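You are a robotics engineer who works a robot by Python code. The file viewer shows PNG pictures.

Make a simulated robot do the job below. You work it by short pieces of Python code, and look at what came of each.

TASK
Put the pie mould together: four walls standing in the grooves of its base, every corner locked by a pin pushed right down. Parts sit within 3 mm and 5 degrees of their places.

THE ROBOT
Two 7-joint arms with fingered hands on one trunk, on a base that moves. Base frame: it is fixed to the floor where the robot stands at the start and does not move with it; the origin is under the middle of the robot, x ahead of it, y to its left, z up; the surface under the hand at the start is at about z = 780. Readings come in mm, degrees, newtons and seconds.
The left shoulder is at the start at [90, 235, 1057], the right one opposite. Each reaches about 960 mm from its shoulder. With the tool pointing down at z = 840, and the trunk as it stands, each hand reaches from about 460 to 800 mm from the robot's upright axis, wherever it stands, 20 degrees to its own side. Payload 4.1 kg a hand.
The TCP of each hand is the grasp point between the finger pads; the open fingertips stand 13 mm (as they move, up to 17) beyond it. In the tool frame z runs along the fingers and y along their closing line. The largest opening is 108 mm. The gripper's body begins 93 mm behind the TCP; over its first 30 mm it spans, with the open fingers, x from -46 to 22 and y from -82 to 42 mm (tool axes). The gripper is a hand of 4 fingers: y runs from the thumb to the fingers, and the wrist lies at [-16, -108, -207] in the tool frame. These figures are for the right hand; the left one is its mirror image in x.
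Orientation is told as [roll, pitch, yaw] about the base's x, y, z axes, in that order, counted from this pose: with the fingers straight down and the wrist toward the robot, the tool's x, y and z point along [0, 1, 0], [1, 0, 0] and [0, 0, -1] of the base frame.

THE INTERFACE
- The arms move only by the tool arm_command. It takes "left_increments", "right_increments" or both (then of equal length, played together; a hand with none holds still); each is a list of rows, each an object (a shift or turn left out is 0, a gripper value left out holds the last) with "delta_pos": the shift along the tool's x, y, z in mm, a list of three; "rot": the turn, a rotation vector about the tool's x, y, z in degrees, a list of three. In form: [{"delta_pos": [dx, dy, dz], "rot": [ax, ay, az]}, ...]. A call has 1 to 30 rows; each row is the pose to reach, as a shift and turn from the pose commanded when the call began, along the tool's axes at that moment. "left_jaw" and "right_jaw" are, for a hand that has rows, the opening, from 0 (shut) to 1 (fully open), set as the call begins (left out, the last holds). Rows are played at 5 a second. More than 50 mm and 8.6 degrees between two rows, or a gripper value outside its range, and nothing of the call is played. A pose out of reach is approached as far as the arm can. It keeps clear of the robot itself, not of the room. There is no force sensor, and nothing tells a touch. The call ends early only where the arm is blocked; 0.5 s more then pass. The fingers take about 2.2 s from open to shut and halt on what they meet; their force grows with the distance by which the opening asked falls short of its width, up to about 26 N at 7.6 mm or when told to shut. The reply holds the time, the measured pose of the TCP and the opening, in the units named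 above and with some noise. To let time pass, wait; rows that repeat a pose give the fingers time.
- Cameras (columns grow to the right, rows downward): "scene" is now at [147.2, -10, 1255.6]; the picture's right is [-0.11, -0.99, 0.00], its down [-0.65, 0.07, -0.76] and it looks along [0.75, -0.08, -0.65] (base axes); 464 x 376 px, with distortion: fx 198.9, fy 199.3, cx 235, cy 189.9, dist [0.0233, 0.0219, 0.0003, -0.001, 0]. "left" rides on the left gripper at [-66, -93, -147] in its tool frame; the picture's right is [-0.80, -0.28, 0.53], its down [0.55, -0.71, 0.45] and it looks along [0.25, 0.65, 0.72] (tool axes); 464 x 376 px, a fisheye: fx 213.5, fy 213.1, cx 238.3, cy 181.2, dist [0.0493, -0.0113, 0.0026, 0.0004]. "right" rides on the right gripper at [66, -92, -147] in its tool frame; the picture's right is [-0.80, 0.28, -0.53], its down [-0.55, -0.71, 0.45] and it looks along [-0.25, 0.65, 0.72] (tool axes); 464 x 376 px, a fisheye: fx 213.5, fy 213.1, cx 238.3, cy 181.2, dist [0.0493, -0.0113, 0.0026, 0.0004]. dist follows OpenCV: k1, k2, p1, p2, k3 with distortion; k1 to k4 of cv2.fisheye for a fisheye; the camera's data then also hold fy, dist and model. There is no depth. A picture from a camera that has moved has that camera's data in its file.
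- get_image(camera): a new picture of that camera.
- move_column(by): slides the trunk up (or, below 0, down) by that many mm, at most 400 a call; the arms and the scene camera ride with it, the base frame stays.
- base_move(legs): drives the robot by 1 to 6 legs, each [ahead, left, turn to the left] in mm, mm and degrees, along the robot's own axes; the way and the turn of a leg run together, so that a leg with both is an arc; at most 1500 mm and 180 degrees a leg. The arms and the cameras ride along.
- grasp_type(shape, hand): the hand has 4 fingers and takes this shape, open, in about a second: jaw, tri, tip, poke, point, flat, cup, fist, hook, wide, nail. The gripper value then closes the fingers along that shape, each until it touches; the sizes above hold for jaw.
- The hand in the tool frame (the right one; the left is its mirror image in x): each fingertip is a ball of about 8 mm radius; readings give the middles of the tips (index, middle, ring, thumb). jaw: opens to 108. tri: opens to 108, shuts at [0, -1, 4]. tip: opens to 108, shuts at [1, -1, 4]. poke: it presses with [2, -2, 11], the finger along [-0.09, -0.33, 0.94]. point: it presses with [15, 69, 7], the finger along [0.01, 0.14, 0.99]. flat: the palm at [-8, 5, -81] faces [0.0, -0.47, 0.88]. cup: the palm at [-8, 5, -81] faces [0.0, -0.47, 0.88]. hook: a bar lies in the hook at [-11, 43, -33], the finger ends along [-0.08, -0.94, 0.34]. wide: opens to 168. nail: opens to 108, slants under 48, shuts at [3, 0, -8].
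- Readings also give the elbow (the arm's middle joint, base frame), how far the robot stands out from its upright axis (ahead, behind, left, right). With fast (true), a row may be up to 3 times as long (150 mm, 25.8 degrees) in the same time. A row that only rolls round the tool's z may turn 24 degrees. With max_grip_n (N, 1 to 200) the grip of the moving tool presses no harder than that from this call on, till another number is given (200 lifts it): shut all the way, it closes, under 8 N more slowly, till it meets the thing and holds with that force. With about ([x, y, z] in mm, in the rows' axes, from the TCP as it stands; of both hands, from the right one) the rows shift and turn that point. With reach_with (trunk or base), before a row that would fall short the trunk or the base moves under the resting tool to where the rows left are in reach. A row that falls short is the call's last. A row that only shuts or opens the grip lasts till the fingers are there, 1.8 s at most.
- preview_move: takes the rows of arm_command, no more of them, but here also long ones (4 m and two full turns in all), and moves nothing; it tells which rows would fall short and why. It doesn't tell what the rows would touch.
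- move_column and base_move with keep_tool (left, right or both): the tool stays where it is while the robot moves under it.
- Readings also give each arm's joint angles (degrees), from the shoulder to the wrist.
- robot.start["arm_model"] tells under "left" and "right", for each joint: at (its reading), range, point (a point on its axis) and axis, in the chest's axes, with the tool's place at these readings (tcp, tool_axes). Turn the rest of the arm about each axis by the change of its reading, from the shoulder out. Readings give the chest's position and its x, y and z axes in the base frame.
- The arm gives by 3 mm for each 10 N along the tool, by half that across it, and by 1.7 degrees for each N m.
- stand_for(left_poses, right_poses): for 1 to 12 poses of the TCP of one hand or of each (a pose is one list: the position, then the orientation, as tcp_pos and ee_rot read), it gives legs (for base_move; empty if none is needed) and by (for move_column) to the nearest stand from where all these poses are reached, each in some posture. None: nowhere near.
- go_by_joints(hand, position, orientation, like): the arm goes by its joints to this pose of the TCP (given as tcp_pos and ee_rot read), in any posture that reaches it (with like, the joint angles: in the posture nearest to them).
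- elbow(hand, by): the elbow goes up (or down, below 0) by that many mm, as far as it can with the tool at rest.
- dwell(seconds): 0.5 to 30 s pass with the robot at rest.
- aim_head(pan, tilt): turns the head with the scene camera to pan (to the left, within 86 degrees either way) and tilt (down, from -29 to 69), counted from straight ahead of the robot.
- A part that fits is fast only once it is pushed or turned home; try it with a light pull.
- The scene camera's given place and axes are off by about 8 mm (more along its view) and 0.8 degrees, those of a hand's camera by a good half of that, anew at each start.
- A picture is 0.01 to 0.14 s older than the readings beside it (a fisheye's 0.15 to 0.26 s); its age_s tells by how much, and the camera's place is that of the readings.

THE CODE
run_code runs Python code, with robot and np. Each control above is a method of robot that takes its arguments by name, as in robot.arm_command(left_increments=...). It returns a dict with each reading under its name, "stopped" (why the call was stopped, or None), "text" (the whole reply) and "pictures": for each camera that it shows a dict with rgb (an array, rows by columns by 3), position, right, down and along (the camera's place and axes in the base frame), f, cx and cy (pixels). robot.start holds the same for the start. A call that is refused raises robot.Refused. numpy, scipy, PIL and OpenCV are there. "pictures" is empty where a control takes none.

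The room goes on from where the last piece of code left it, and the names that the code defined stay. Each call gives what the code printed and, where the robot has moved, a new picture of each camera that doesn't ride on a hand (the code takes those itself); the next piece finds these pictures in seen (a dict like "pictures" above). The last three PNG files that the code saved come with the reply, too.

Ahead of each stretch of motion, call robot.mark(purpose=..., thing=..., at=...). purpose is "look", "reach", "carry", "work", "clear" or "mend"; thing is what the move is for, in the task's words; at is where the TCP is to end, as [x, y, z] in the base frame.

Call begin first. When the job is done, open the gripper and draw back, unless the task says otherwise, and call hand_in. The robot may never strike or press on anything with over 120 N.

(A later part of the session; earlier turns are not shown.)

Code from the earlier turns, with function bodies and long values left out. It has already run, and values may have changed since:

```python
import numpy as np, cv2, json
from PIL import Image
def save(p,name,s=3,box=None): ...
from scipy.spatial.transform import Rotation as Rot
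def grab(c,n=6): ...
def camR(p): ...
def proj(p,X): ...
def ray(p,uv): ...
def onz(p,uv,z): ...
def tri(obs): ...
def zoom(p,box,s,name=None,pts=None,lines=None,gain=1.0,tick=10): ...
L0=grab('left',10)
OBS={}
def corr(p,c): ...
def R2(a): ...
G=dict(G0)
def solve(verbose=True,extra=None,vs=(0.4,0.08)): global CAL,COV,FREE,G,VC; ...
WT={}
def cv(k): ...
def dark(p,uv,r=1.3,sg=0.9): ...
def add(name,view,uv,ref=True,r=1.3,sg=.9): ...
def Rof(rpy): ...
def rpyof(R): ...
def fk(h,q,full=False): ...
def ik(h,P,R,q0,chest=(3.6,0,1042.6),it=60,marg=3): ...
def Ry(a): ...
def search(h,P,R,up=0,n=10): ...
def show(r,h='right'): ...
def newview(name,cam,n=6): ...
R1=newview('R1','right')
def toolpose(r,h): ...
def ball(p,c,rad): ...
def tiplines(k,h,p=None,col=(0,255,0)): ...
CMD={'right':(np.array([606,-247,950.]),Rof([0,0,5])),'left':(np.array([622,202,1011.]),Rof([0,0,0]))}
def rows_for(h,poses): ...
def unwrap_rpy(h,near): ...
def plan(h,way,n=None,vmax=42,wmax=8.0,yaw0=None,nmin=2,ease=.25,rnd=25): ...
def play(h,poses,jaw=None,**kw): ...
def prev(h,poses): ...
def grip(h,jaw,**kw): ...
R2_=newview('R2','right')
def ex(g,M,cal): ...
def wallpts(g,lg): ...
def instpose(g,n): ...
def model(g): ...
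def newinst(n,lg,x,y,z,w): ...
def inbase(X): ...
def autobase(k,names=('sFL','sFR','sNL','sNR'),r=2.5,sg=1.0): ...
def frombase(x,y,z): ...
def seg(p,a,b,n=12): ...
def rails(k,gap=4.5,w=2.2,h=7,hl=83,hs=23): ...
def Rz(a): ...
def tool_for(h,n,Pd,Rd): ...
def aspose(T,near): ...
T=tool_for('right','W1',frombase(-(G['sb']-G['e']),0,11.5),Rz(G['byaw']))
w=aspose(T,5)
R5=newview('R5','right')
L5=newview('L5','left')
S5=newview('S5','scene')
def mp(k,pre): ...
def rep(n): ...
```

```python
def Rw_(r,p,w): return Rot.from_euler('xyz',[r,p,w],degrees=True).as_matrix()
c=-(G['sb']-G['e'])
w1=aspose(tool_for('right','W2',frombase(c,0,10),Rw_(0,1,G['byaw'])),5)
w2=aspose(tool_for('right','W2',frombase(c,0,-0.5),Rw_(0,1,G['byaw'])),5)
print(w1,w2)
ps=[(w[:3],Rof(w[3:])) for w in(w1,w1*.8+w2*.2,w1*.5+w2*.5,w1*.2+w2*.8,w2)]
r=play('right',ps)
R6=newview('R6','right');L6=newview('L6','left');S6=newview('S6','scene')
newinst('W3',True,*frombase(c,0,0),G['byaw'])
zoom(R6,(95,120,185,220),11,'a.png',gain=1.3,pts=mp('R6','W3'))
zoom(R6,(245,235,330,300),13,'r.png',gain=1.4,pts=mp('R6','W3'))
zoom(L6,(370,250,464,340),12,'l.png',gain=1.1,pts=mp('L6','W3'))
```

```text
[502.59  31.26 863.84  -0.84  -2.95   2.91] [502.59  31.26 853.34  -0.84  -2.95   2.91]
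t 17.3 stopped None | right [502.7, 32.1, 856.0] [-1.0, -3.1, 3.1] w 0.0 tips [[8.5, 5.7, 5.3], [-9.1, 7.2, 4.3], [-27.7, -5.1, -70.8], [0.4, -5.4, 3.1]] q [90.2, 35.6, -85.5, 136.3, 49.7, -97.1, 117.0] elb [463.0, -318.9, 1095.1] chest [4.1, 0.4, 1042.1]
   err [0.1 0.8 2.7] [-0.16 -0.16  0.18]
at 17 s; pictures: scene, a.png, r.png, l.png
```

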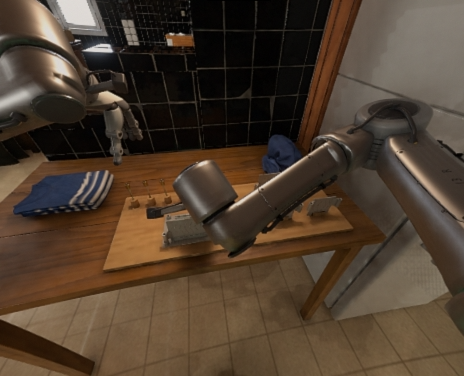

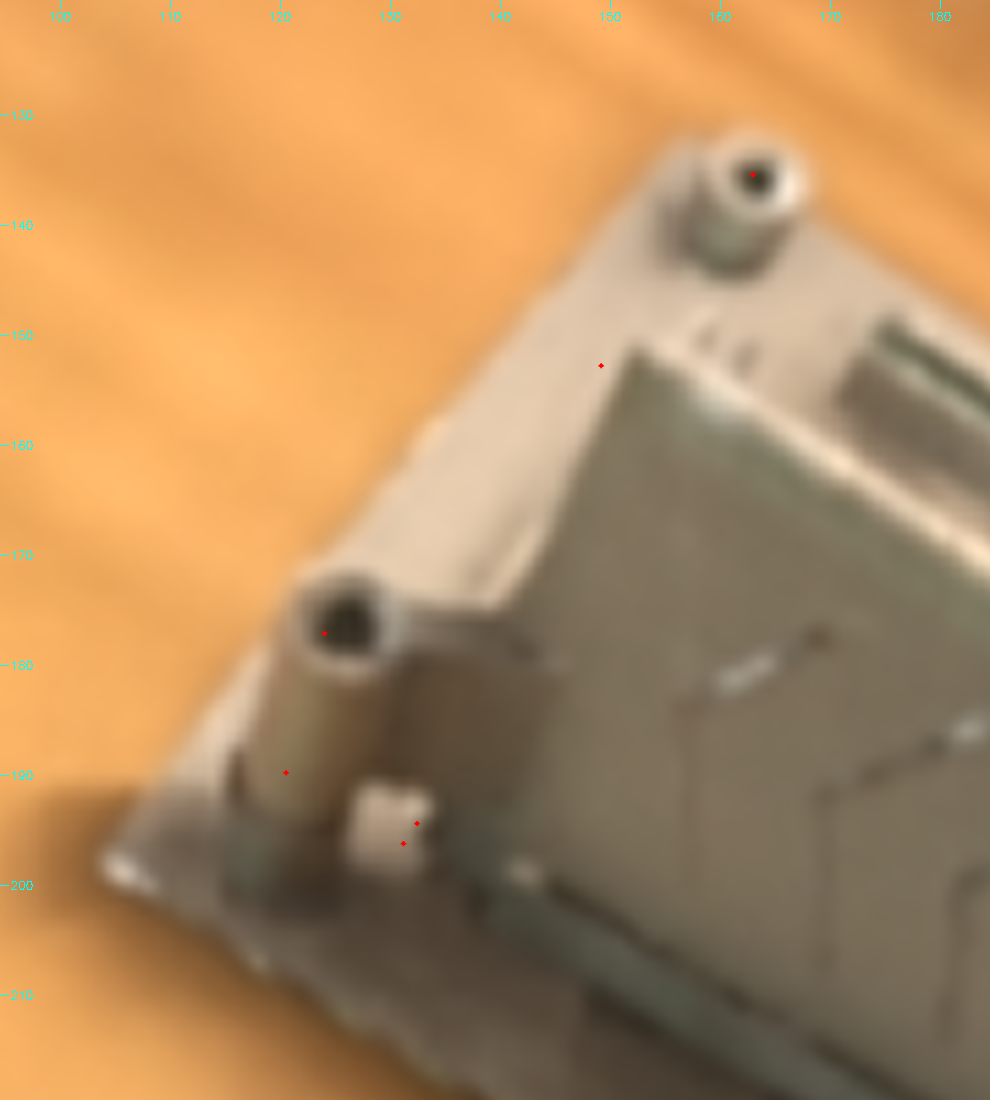

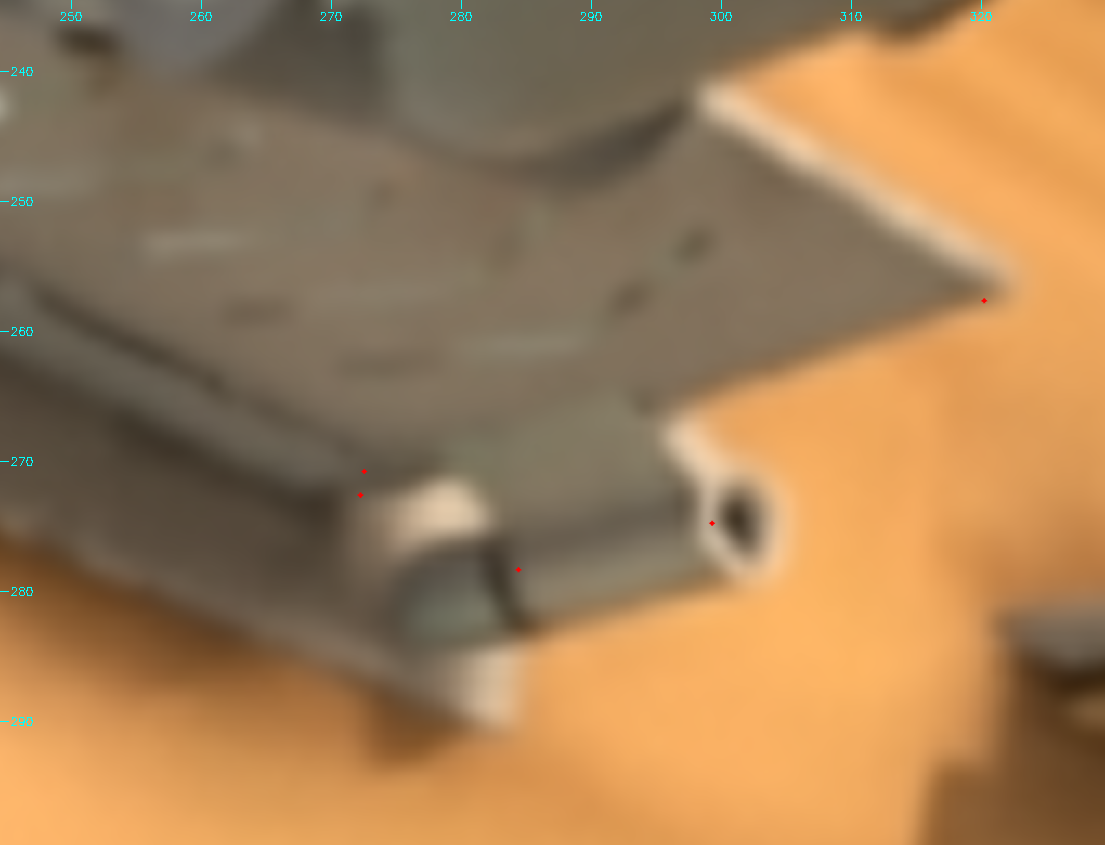

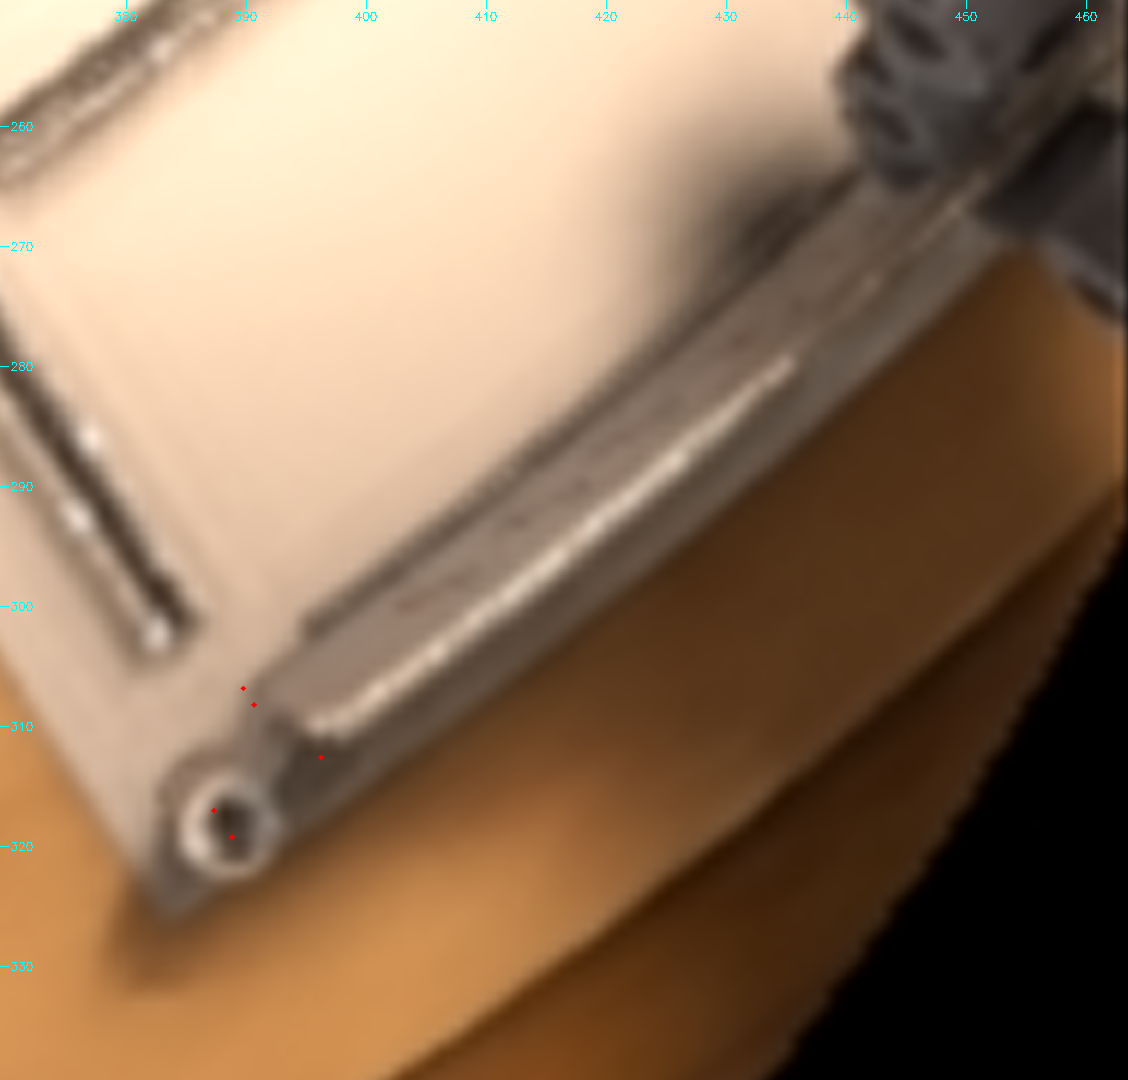

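```python
for n,uv in {'W3.kL':(126,176.4),'W3.kR':(301.6,274.6),'W3.tL':(152.8,149.8),'W3.tR':(322.5,255.8),'W3.boR':(274.3,272.7),'sFL':(163.3,135.7),'pNL':(103.6,198.3),'pNR':(283.8,290.6),'pFL':(157.3,131.4)}.items(): add(n,'R6',uv,0)
for n,uv in {'W3.kL':(388.6,318.2),'W3.biL':(390.2,307)}.items(): add(n,'L6',uv,0)
del OBS['W2.tL']['L5']
autobase('L6',('sFL','sFR'))
for n in('h1','h2','h3','h4'): add(n,'L6',OBS[n]['L0'],0)
for n,uv in dict(h2=(158.2,79.9),h3=(186.3,98.8),h4=(215.1,119),p3=(205.3,65.3),p4=(240.4,90.4)).items(): add(n,'R5',uv,0)
for n in('h1','h2','h3','h4'):WT[n]=.4
M=model(G)
for n in('h2','h3','h4'): add(n,'R6',proj(cv('R6'),M[n])[0],r=2.5,sg=1.1)
solve(extra=ex,vs=(.7,.12));rep('W3')
zoom(R6,(95,120,340,310),5,'a.png',gain=1.4,tick=20)
```

```text
cost 63.26954289366343
bx 538.7(2.6), by 32.7(1.8), byaw 5.1(0.1), sa 104.6(0.3), sb 44.8(0.1), zs 809.6(2.7), zp 797.6(2.7), pa 116.1(0.4), pb 55.6(0.3), hx 646.4(2.6), hy 178.2(1.9), hyaw 4.8(0.2), hd 50.1(0.2), zh 826.4(2.8), e 7.6(0.2), ztop 870.4(2.7), zkl 832.8(2.8), zks 864.2(2.7), Ax 683.9(2.9), Ay -243.9(1.9), Ayaw 5.6(0.3), Bx 613.3(2.8), By -250.2(1.9), Byaw 5.0(0.2), Cx 534.5(3.4), Cy -197.7(1.8), Cyaw 5.1(0.2), Dx 545.3(3.5), Dy -316.6(2.0), Dyaw 5.1(0.2), ll 94.0(0.3), ls 34.1(0.3), Alean -3.2(1.0), Blean -3.0(0.7), Clean -0.3(1.7), Dlean -0.5(1.8), H 73.9(0.7), W1_x 499.8(2.6), W1_y 30.0(1.8), W1_z 825.3(2.8), W1_r 2.0(0.3), W1_p 2.3(0.6), W1_w 8.2(0.2), W2_x 500.6(2.6), W2_y 28.5(1.8), W2_z 810.4(2.8), W2_r -1.2(0.3), W2_p 2.3(0.6), W2_w 4.1(0.2), W3_x 501.1(2.7), W3_y 28.5(1.8), W3_z 799.1(2.8), W3_r -0.2(0.3), W3_p 2.6(0.7), W3_w 5.0(0.3)
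scene [ 1.82 -7.42  2.04 -0.09  0.33 -0.55] [2.36 2.9  3.33 0.25 0.2  0.16]
left [-0.27  0.55 11.72 -0.07  0.03  0.16] [1.87 1.88 3.28 0.2  0.21 0.15]
right [-0.33  1.82 -3.33 -0.03 -0.15 -0.01] [1.86 1.91 3.09 0.14 0.12 0.12]
p1 [639.1 251.8 886.1]; p2 [645.4 202.8 888.3]; p3 [646.3 154.6 887.7]; p4 [652.6 100.3 888. ]; 
L0 [-0.2   0.31  0.15 -0.09 -0.04 -0.02] {'p4': [-0.6, 0.4]}
L4 [-0.05 -0.1   0.04  0.02  0.01  0.02] {}
L5 [ 0.15 -0.07  0.16  0.05  0.02  0.02] {'W2.biL': [-0.0, -0.8]}
L6 [ 0.09 -0.09 -0.15  0.01  0.01  0.01] {}
R0 [ 0.5   0.17 -0.57 -0.05  0.03  0.03] {'pNL': [-1.1, -0.5]}
R1 [-0.96 -0.    1.44 -0.02  0.01  0.01] {'CtR': [0.6, -0.5]}
R2 [ 0.44 -0.01 -0.98 -0.01 -0.01 -0.02] {'h4': [-0.5, 0.9]}
R4 [-0.72 -0.54 -0.22  0.07 -0.08 -0.04] {'W1.boR': [0.8, -0.0]}
R5 [ 0.9   0.79  0.25 -0.02  0.06 -0.04] {'pNL': [-0.4, 0.6], 'p4': [0.7, -0.1], 'W2.boL': [-0.6, 0.7]}
R6 [-0.24 -0.22  0.2   0.02 -0.02  0.06] {'pFL': [-0.4, 0.6], 'pNL': [0.3, -0.6], 'W3.tL': [-0.2, 0.6], 'W3.boR': [-0.1, 0.8]}
S0 [ 0.06 -0.05  0.   -0.03  0.01 -0.03] {'CtL': [0.7, 0.2], 'p3': [-0.1, 0.6]}
S4 [-0.   -0.11  0.02  0.03  0.01  0.  ] {}
W3 rpw [np.float64(-0.2), np.float64(2.6), np.float64(5.0)] byaw 5.1 centre [-37.83  -0.79   1.48]
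   kL [-43.52 103.9   37.66]
   kR [ -44.17 -105.21   38.32]
   bottom L [-37.54  93.17   1.18]
   bottom R [-38.12 -94.75   1.78]
at 17 s; pictures: a.png
```

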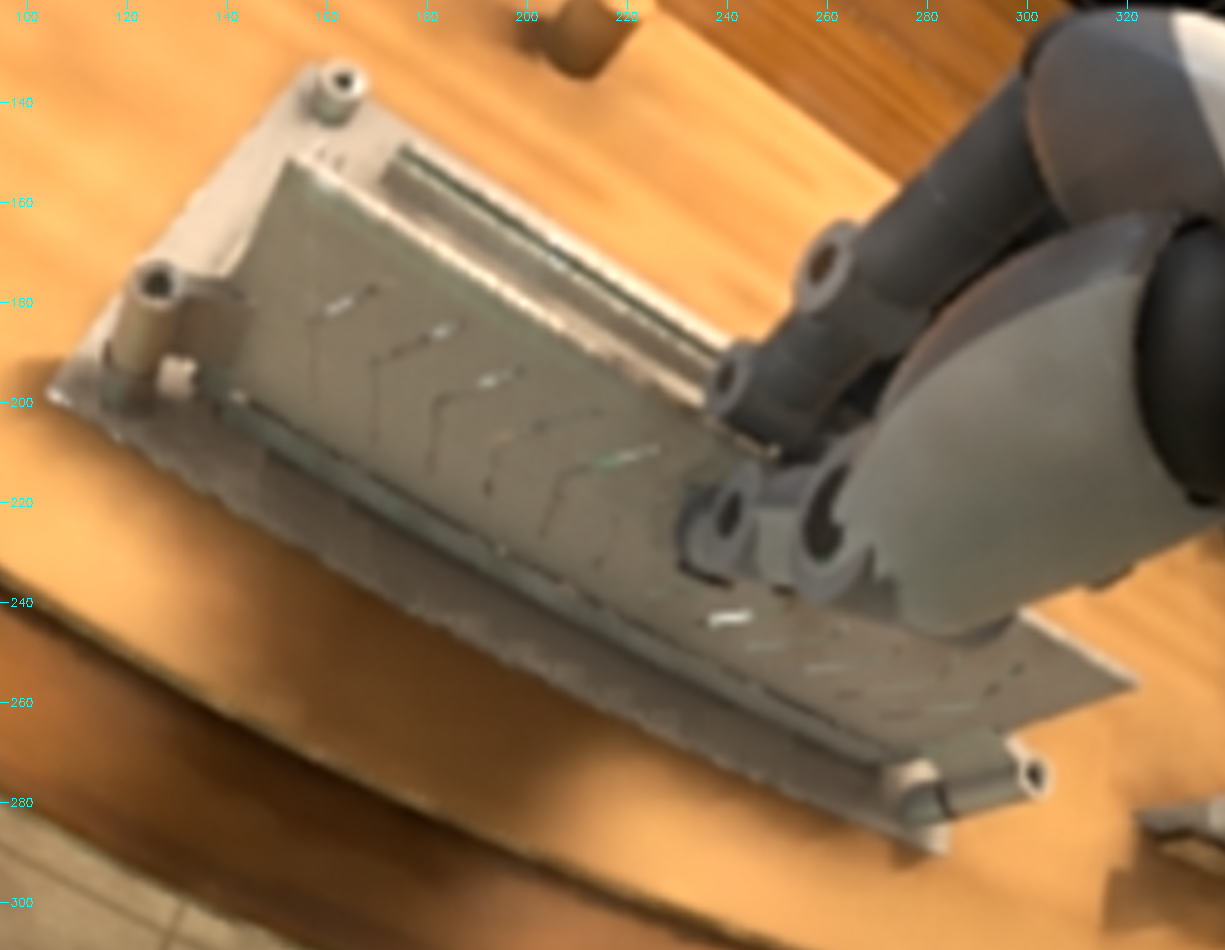

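```python
P0,_=CMD['right'];e0=rpyof(CMD['right'][1])
test=[(503,32,905,5),(680,-244,905,5.5),(680,-244,855,5.5),(680,-244,945,5.5),(640,-150,955,65),(600,-60,950,125),(576,20,935,170),(576,36,890,185),(576,36,855,185)]
prev('right',[(np.array(t[:3],float),Rof([0,0,t[3]])) for t in test])
robot.mark(purpose='clear',thing='long wall',at=[503,32,905])
CMD_=CMD['right']
ps=[(P0+[0,0,1.5],CMD_[1])]*3
r=play('right',ps,0.3)
robot.mark(purpose='reach',thing='second long wall',at=[680,-244,855])
ps=plan('right',[[503,32,915,0,0,4],[680,-244.5,915,0,0,5.5],[680,-244.5,855,0,0,5.5]],rnd=30)
print(len(ps))
r=play('right',ps)
R7=newview('R7','right');L7=newview('L7','left');S7=newview('S7','scene');M=model(G)
zoom(R7,(0,100,340,376),3.6,'a.png',gain=1.2,tick=20,pts=proj(cv('R7'),[v for n,v in M.items() if n[0] in 'ACDs']))
zoom(L7,(370,250,464,340),12,'l.png',gain=1.1,pts=mp('L7','W3'))
zoom(S7,(150,195,260,260),11,'s.png',gain=1.4,pts=mp('S7','W3'))
```

```text
right hand would fall short: row 8, 9 (row 8: the arm would meet the other arm; short by 13.0 mm and 91.0 degrees; another posture of the arm reaches the last pose; with reach_with the robot looks for a place from which the rows are in reach)
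right fingertips at the last pose, as now bent (base frame): [[571.0, 27.0, 850.0], [568.0, 44.0, 851.0], [579.0, 63.0, 926.0], [582.0, 35.0, 852.0]]
t 18.4 stopped None | right [502.9, 30.8, 854.5] [-1.1, -2.9, 2.9] w 18.7 tips [[8.0, 17.0, 3.6], [-8.8, 17.0, 4.2], [-26.5, -6.4, -66.3], [-0.4, -16.1, 2.4]] q [90.1, 35.5, -85.6, 136.3, 49.7, -97.2, 117.1] elb [465.8, -318.3, 1097.1] chest [5.1, 2.0, 1042.5]
   err [ 0.3 -0.5 -0.3] [-0.27  0.03 -0.02]
15
t 22.6 stopped None | right [680.3, -245.3, 854.5] [0.1, -0.2, 5.2] w 35.1 tips [[10.2, 23.8, 3.6], [-8.7, 24.1, 3.9], [-27.1, -7.8, -61.2], [-2.2, -24.9, 2.7]] q [77.3, 70.6, -80.0, 117.0, 55.6, -60.5, 70.0] elb [337.8, -526.2, 1096.2] chest [2.6, -0.6, 1040.4]
   err [ 0.3 -0.8 -0.5] [ 0.12 -0.19 -0.3 ]
at 23 s; pictures: scene, a.png, l.png, s.png
```

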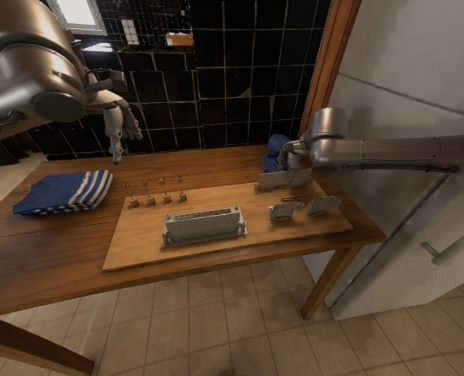

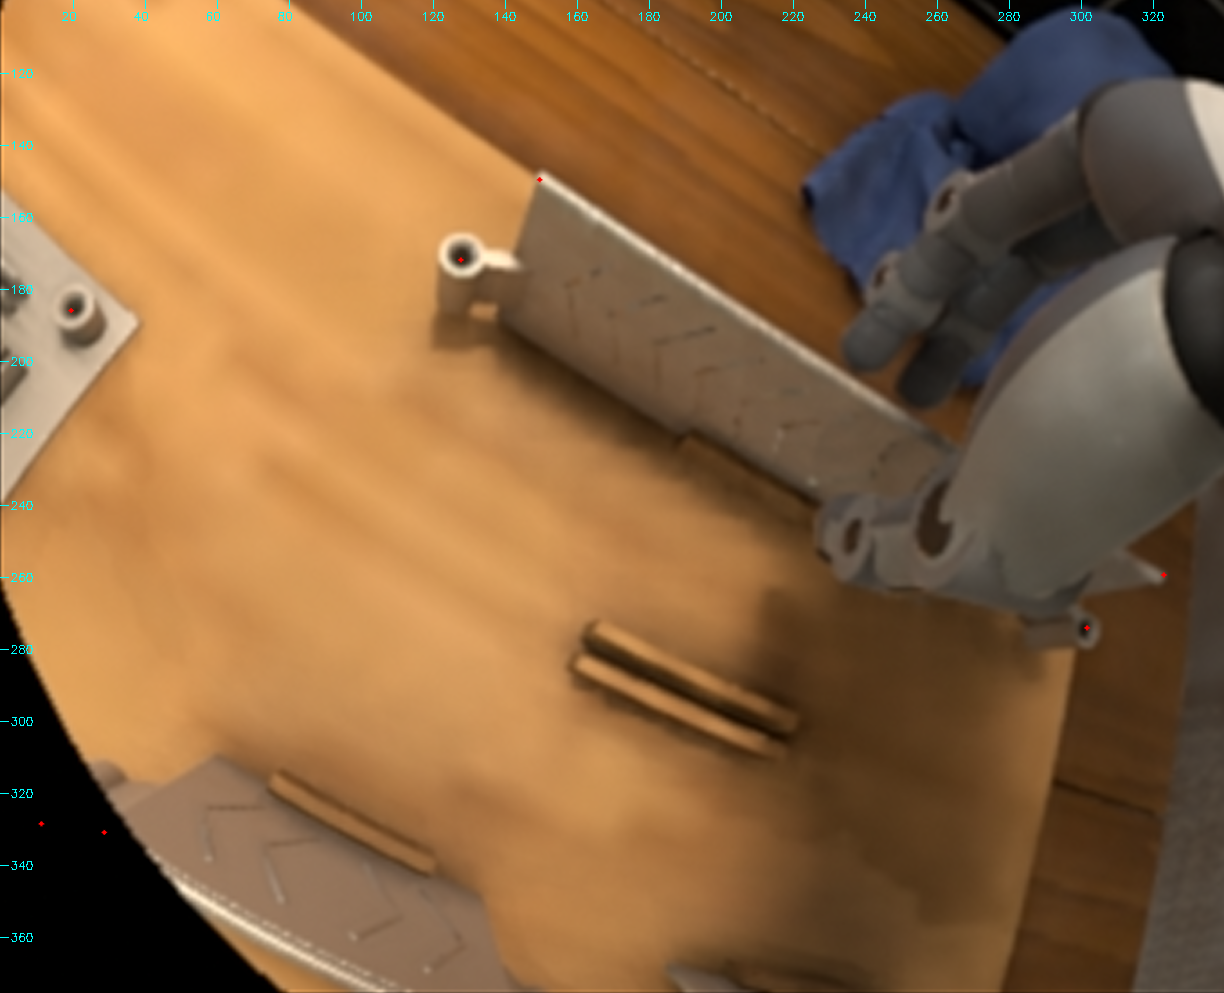

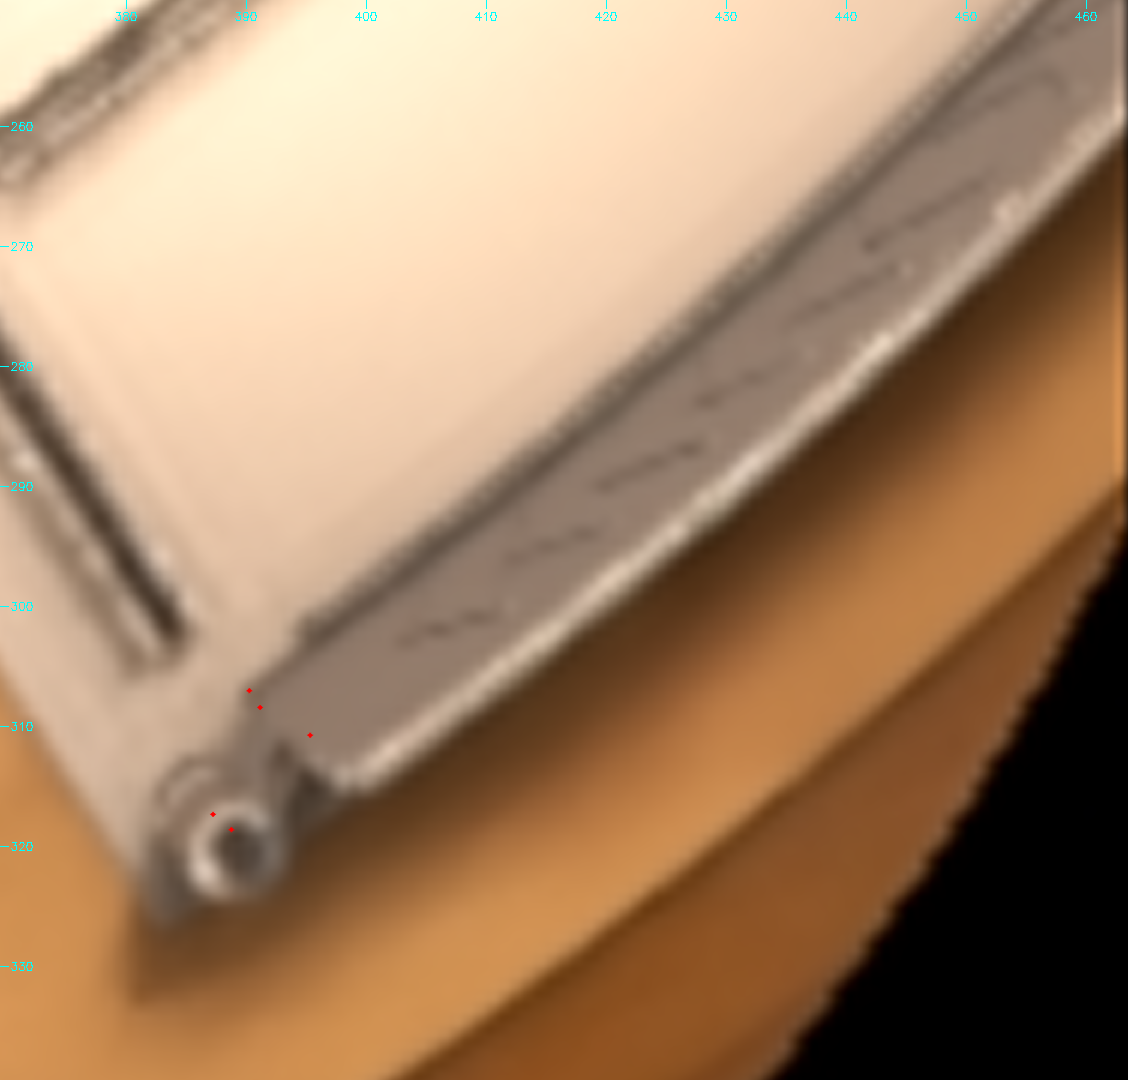

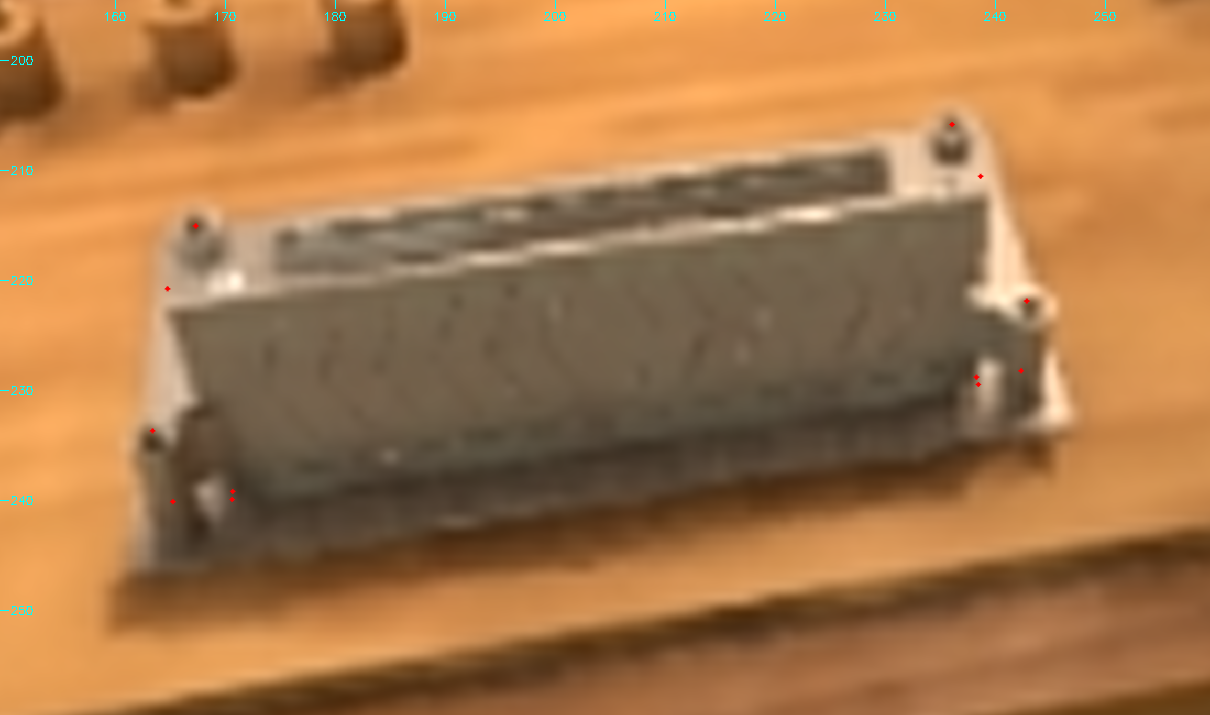

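```python
way=[[680,-244.5,925,0,0,5.5],[640,-160,950,0,0,65],[600,-60,945,0,0,125],[577,25,925,0,0,175],[576.5,36,885,0,0,185]]
ps=plan('right',way,vmax=40,rnd=35,ease=.15);print(len(ps))
for lw in([625,250,1000,0,0,-20],[625,275,1000,0,0,-25]):
    pl=plan('left',[lw],n=10);pl+= [pl[-1]]*(len(ps)-10)
    r=robot.preview_move(right_increments=rows_for('right',ps),left_increments=rows_for('left',pl));print(lw,r['text'])
```

```text
29
[625, 250, 1000, 0, 0, -20] every row is in reach
left fingertips at the last pose, as now bent (base frame): [[678.0, 220.0, 996.0], [685.0, 238.0, 996.0], [691.0, 255.0, 1000.0], [568.0, 277.0, 998.0]]
right fingertips at the last pose, as now bent (base frame): [[553.0, 24.0, 881.0], [552.0, 43.0, 881.0], [582.0, 64.0, 945.0], [601.0, 40.0, 882.0]]
[625, 275, 1000, 0, 0, -25] every row is in reach
left fingertips at the last pose, as now bent (base frame): [[675.0, 241.0, 996.0], [684.0, 258.0, 996.0], [691.0, 274.0, 1000.0], [571.0, 307.0, 998.0]]
right fingertips at the last pose, as now bent (base frame): [[553.0, 24.0, 881.0], [552.0, 43.0, 881.0], [582.0, 64.0, 945.0], [601.0, 40.0, 882.0]]
at 23 s; pictures: scene
```

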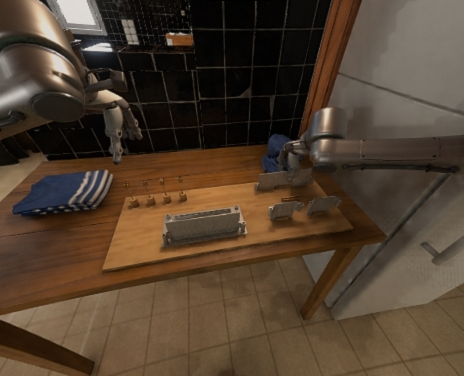

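```python
def play2(pr,pl,rj=None,lj=None,**kw):
    n=max(len(pr),len(pl));pr=pr+[pr[-1]]*(n-len(pr));pl=pl+[pl[-1]]*(n-len(pl))
    a=dict(right_increments=rows_for('right',pr),left_increments=rows_for('left',pl))
    if rj is not None:a['right_jaw']=rj
    if lj is not None:a['left_jaw']=lj
    r=robot.arm_command(**a,**kw)
    for h,p in(('right',pr),('left',pl)):
        show(r,h);CMD[h]=p[-1];Pm,Rm=toolpose(r,h)
        print('   err',(Pm-p[-1][0]).round(1),Rot.from_matrix(Rm@p[-1][1].T).as_rotvec(degrees=True).round(2))
    if r['stopped']:print(r['text'])
    return r
r=play('right',[CMD['right']]*6,0.0)
R8=newview('R8','right')
zoom(R8,(100,120,340,300),4,'r.png',gain=1.3,tick=20)
robot.mark(purpose='carry',thing='second long wall',at=[575,36,856])
way=[[680,-244.5,925,0,0,5.5],[640,-160,950,0,0,65],[600,-60,945,0,0,125],[576,25,925,0,0,174],[575,36,882,0,0,183.5]]
ps=plan('right',way,n=30,vmax=40,rnd=35,ease=.15)
pl=plan('left',[[630,255,1000,0,0,-22]],n=12)
r=play2(ps,pl)
R9=newview('R9','right');L9=newview('L9','left');S9=newview('S9','scene')
zoom(R9,(80,100,360,320),4.5,'a.png',gain=1.2,tick=20,pts=mp('R9','W3'))
zoom(L9,(264,100,464,340),5,'l.png',gain=1.1,tick=20,pts=mp('L9','W3'))
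```

```text
t 25.9 stopped None | right [680.0, -244.9, 853.1] [0.1, -0.3, 5.1] w 0.0 tips [[10.1, 4.1, 3.5], [-7.6, 4.6, 2.6], [-26.7, -5.2, -71.6], [0.4, -9.4, 3.0]] q [77.2, 70.6, -80.0, 117.0, 55.3, -60.5, 70.2] elb [340.1, -524.0, 1093.7] chest [2.8, -0.7, 1040.4]
   err [ 0.  -0.4 -1.9] [ 0.13 -0.29 -0.4 ]
t 33.2 stopped None | right [575.1, 36.3, 881.3] [-0.1, -0.2, -176.8] w 0.0 tips [[8.2, 4.6, 4.0], [-11.4, 3.7, 4.3], [-26.7, -5.2, -71.6], [0.8, -8.4, 2.3]] q [93.7, 21.3, -71.0, 70.7, 128.5, -107.6, -108.7] elb [474.9, -216.1, 1107.4] chest [5.3, 1.5, 1051.6]
   err [ 0.1  0.3 -0.7] [ 0.09  0.21 -0.3 ]
t 33.2 stopped None | left [628.3, 254.4, 1000.1] [-0.1, 0.3, -22.0] w 107.5 tips [[-8.9, 60.8, 3.6], [9.3, 62.1, 4.1], [28.4, 62.5, -0.6], [6.2, -60.7, 1.6]] q [61.0, 67.1, -31.9, 120.5, 74.7, -85.6, 39.6] elb [327.2, 536.3, 1049.2] chest [5.3, 1.5, 1051.6]
   err [-1.7 -0.6  0.1] [0.02 0.32 0.  ]
at 33 s; pictures: scene, r.png, a.png, l.png
```

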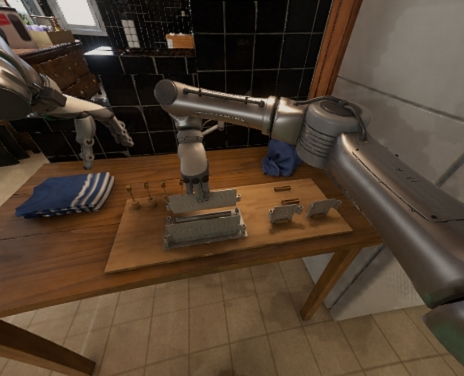

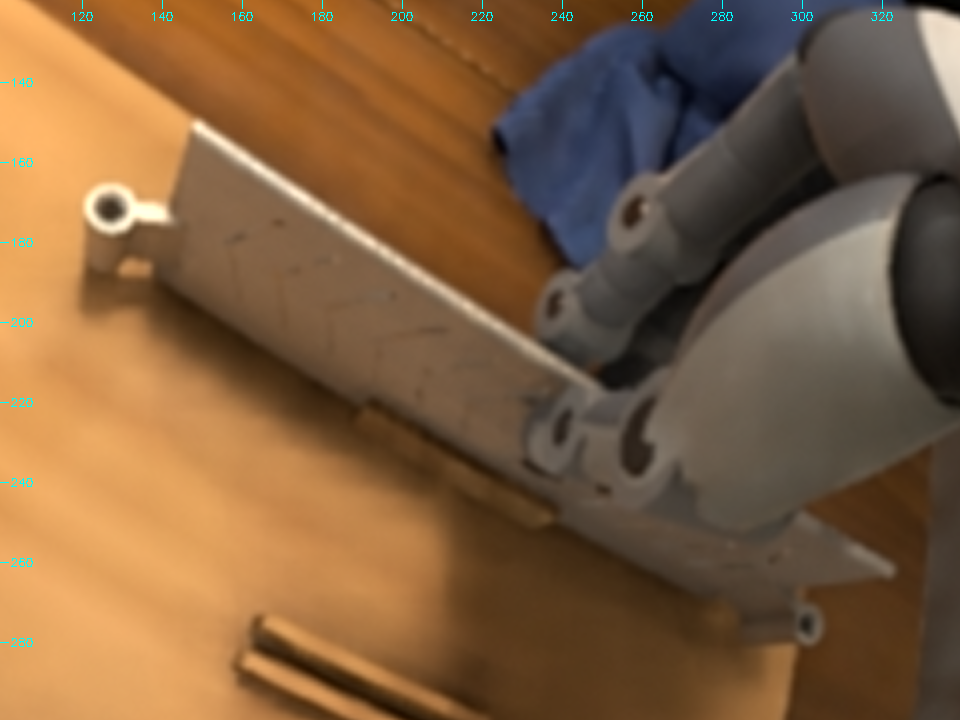

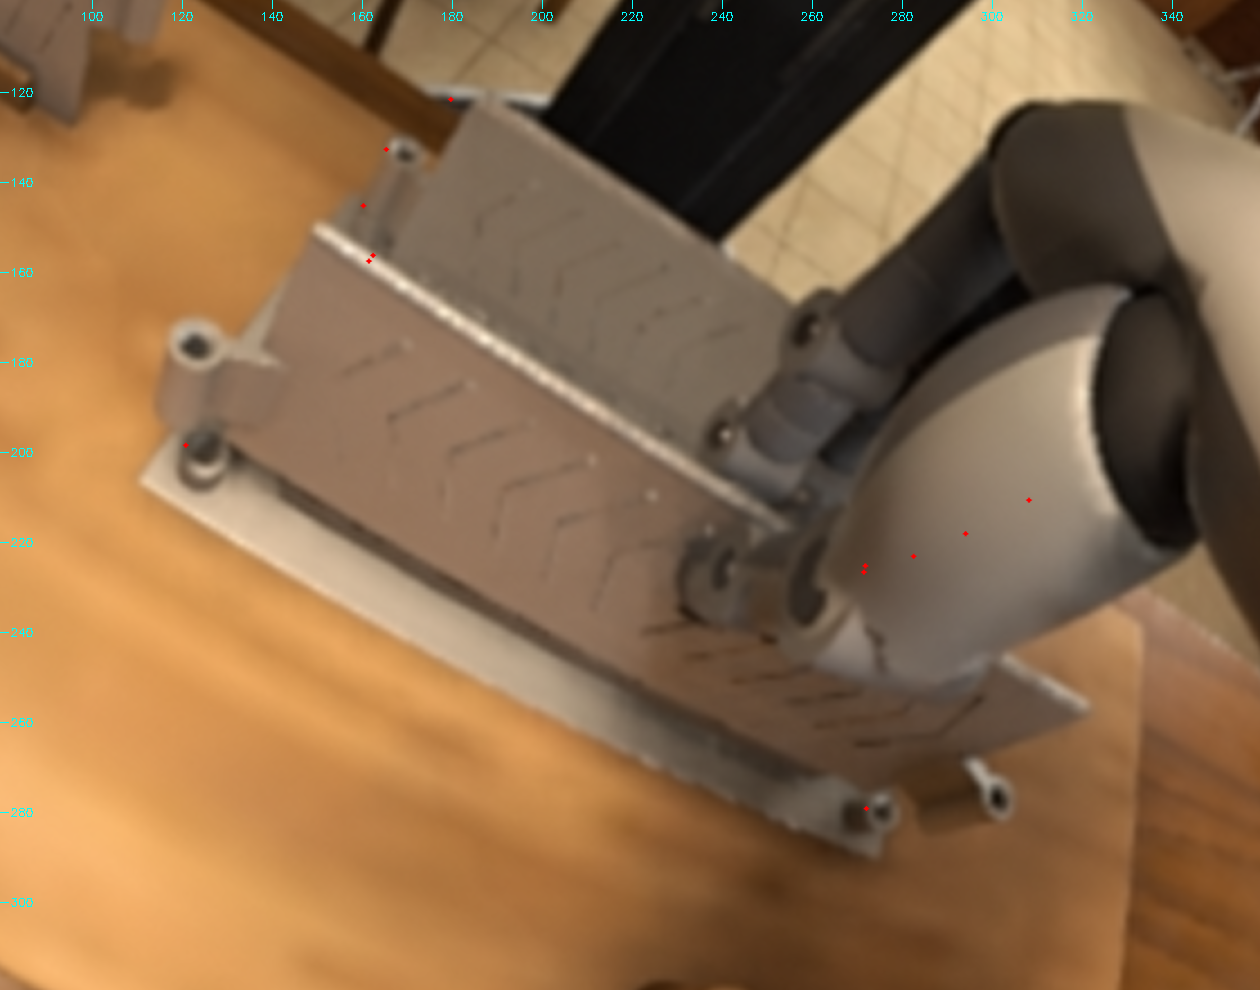

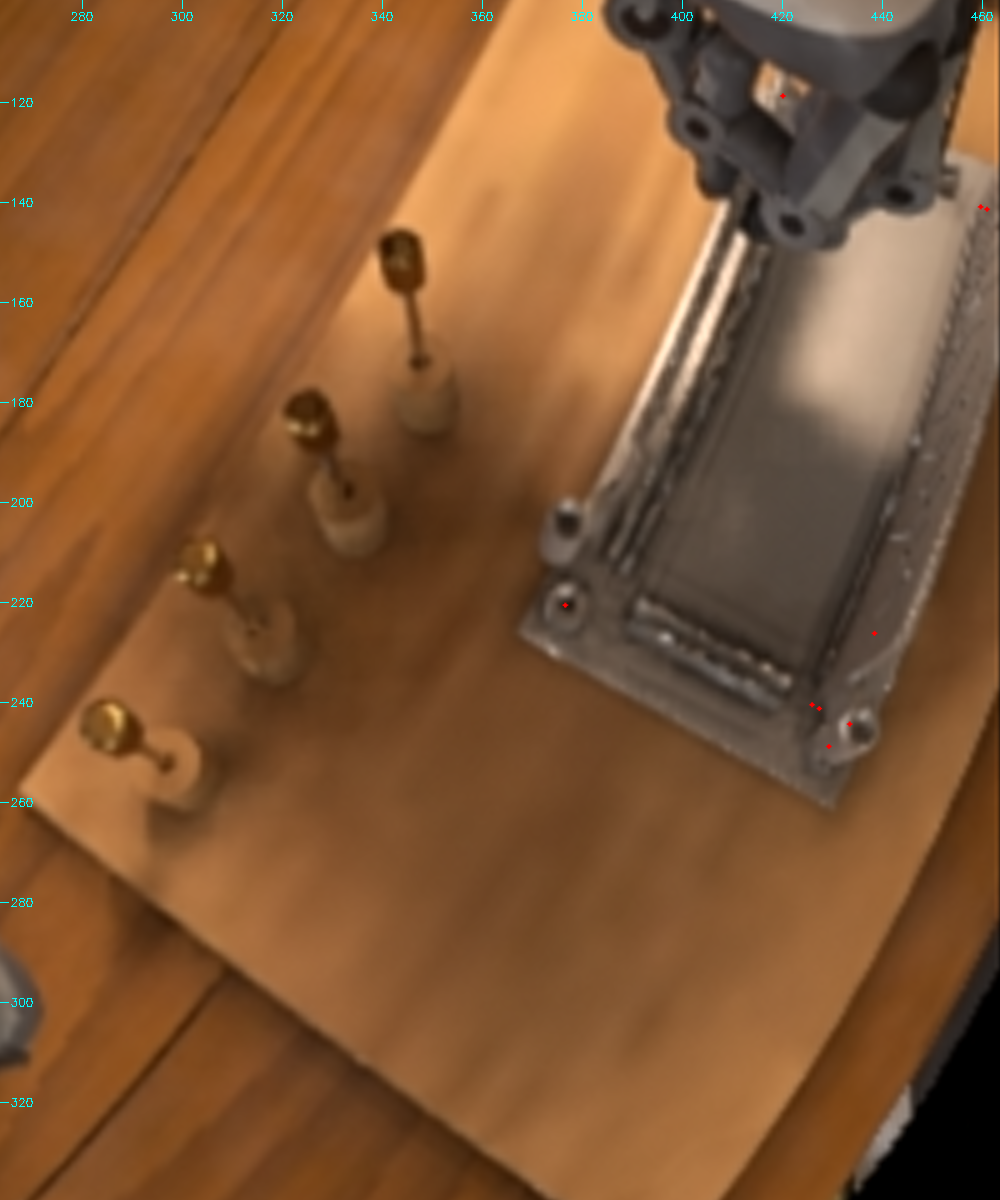

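```python
zoom(R9,(100,110,200,220),10,'a.png',gain=1.4)
zoom(R9,(245,235,330,300),13,'r.png',gain=1.9)
a=zoom(L9,(360,185,455,270),8,gain=1.8);b=zoom(S9,(155,180,255,255),8,gain=1.6)
def cat(*ims,name='c.png'):
    h=max(i.shape[0] for i in ims);Image.fromarray(np.concatenate([np.pad(i,((0,h-i.shape[0]),(0,4),(0,0))) for i in ims],1)).save(name)
cat(a,b)
```

```text
at 33 s; pictures: a.png, r.png, c.png
```

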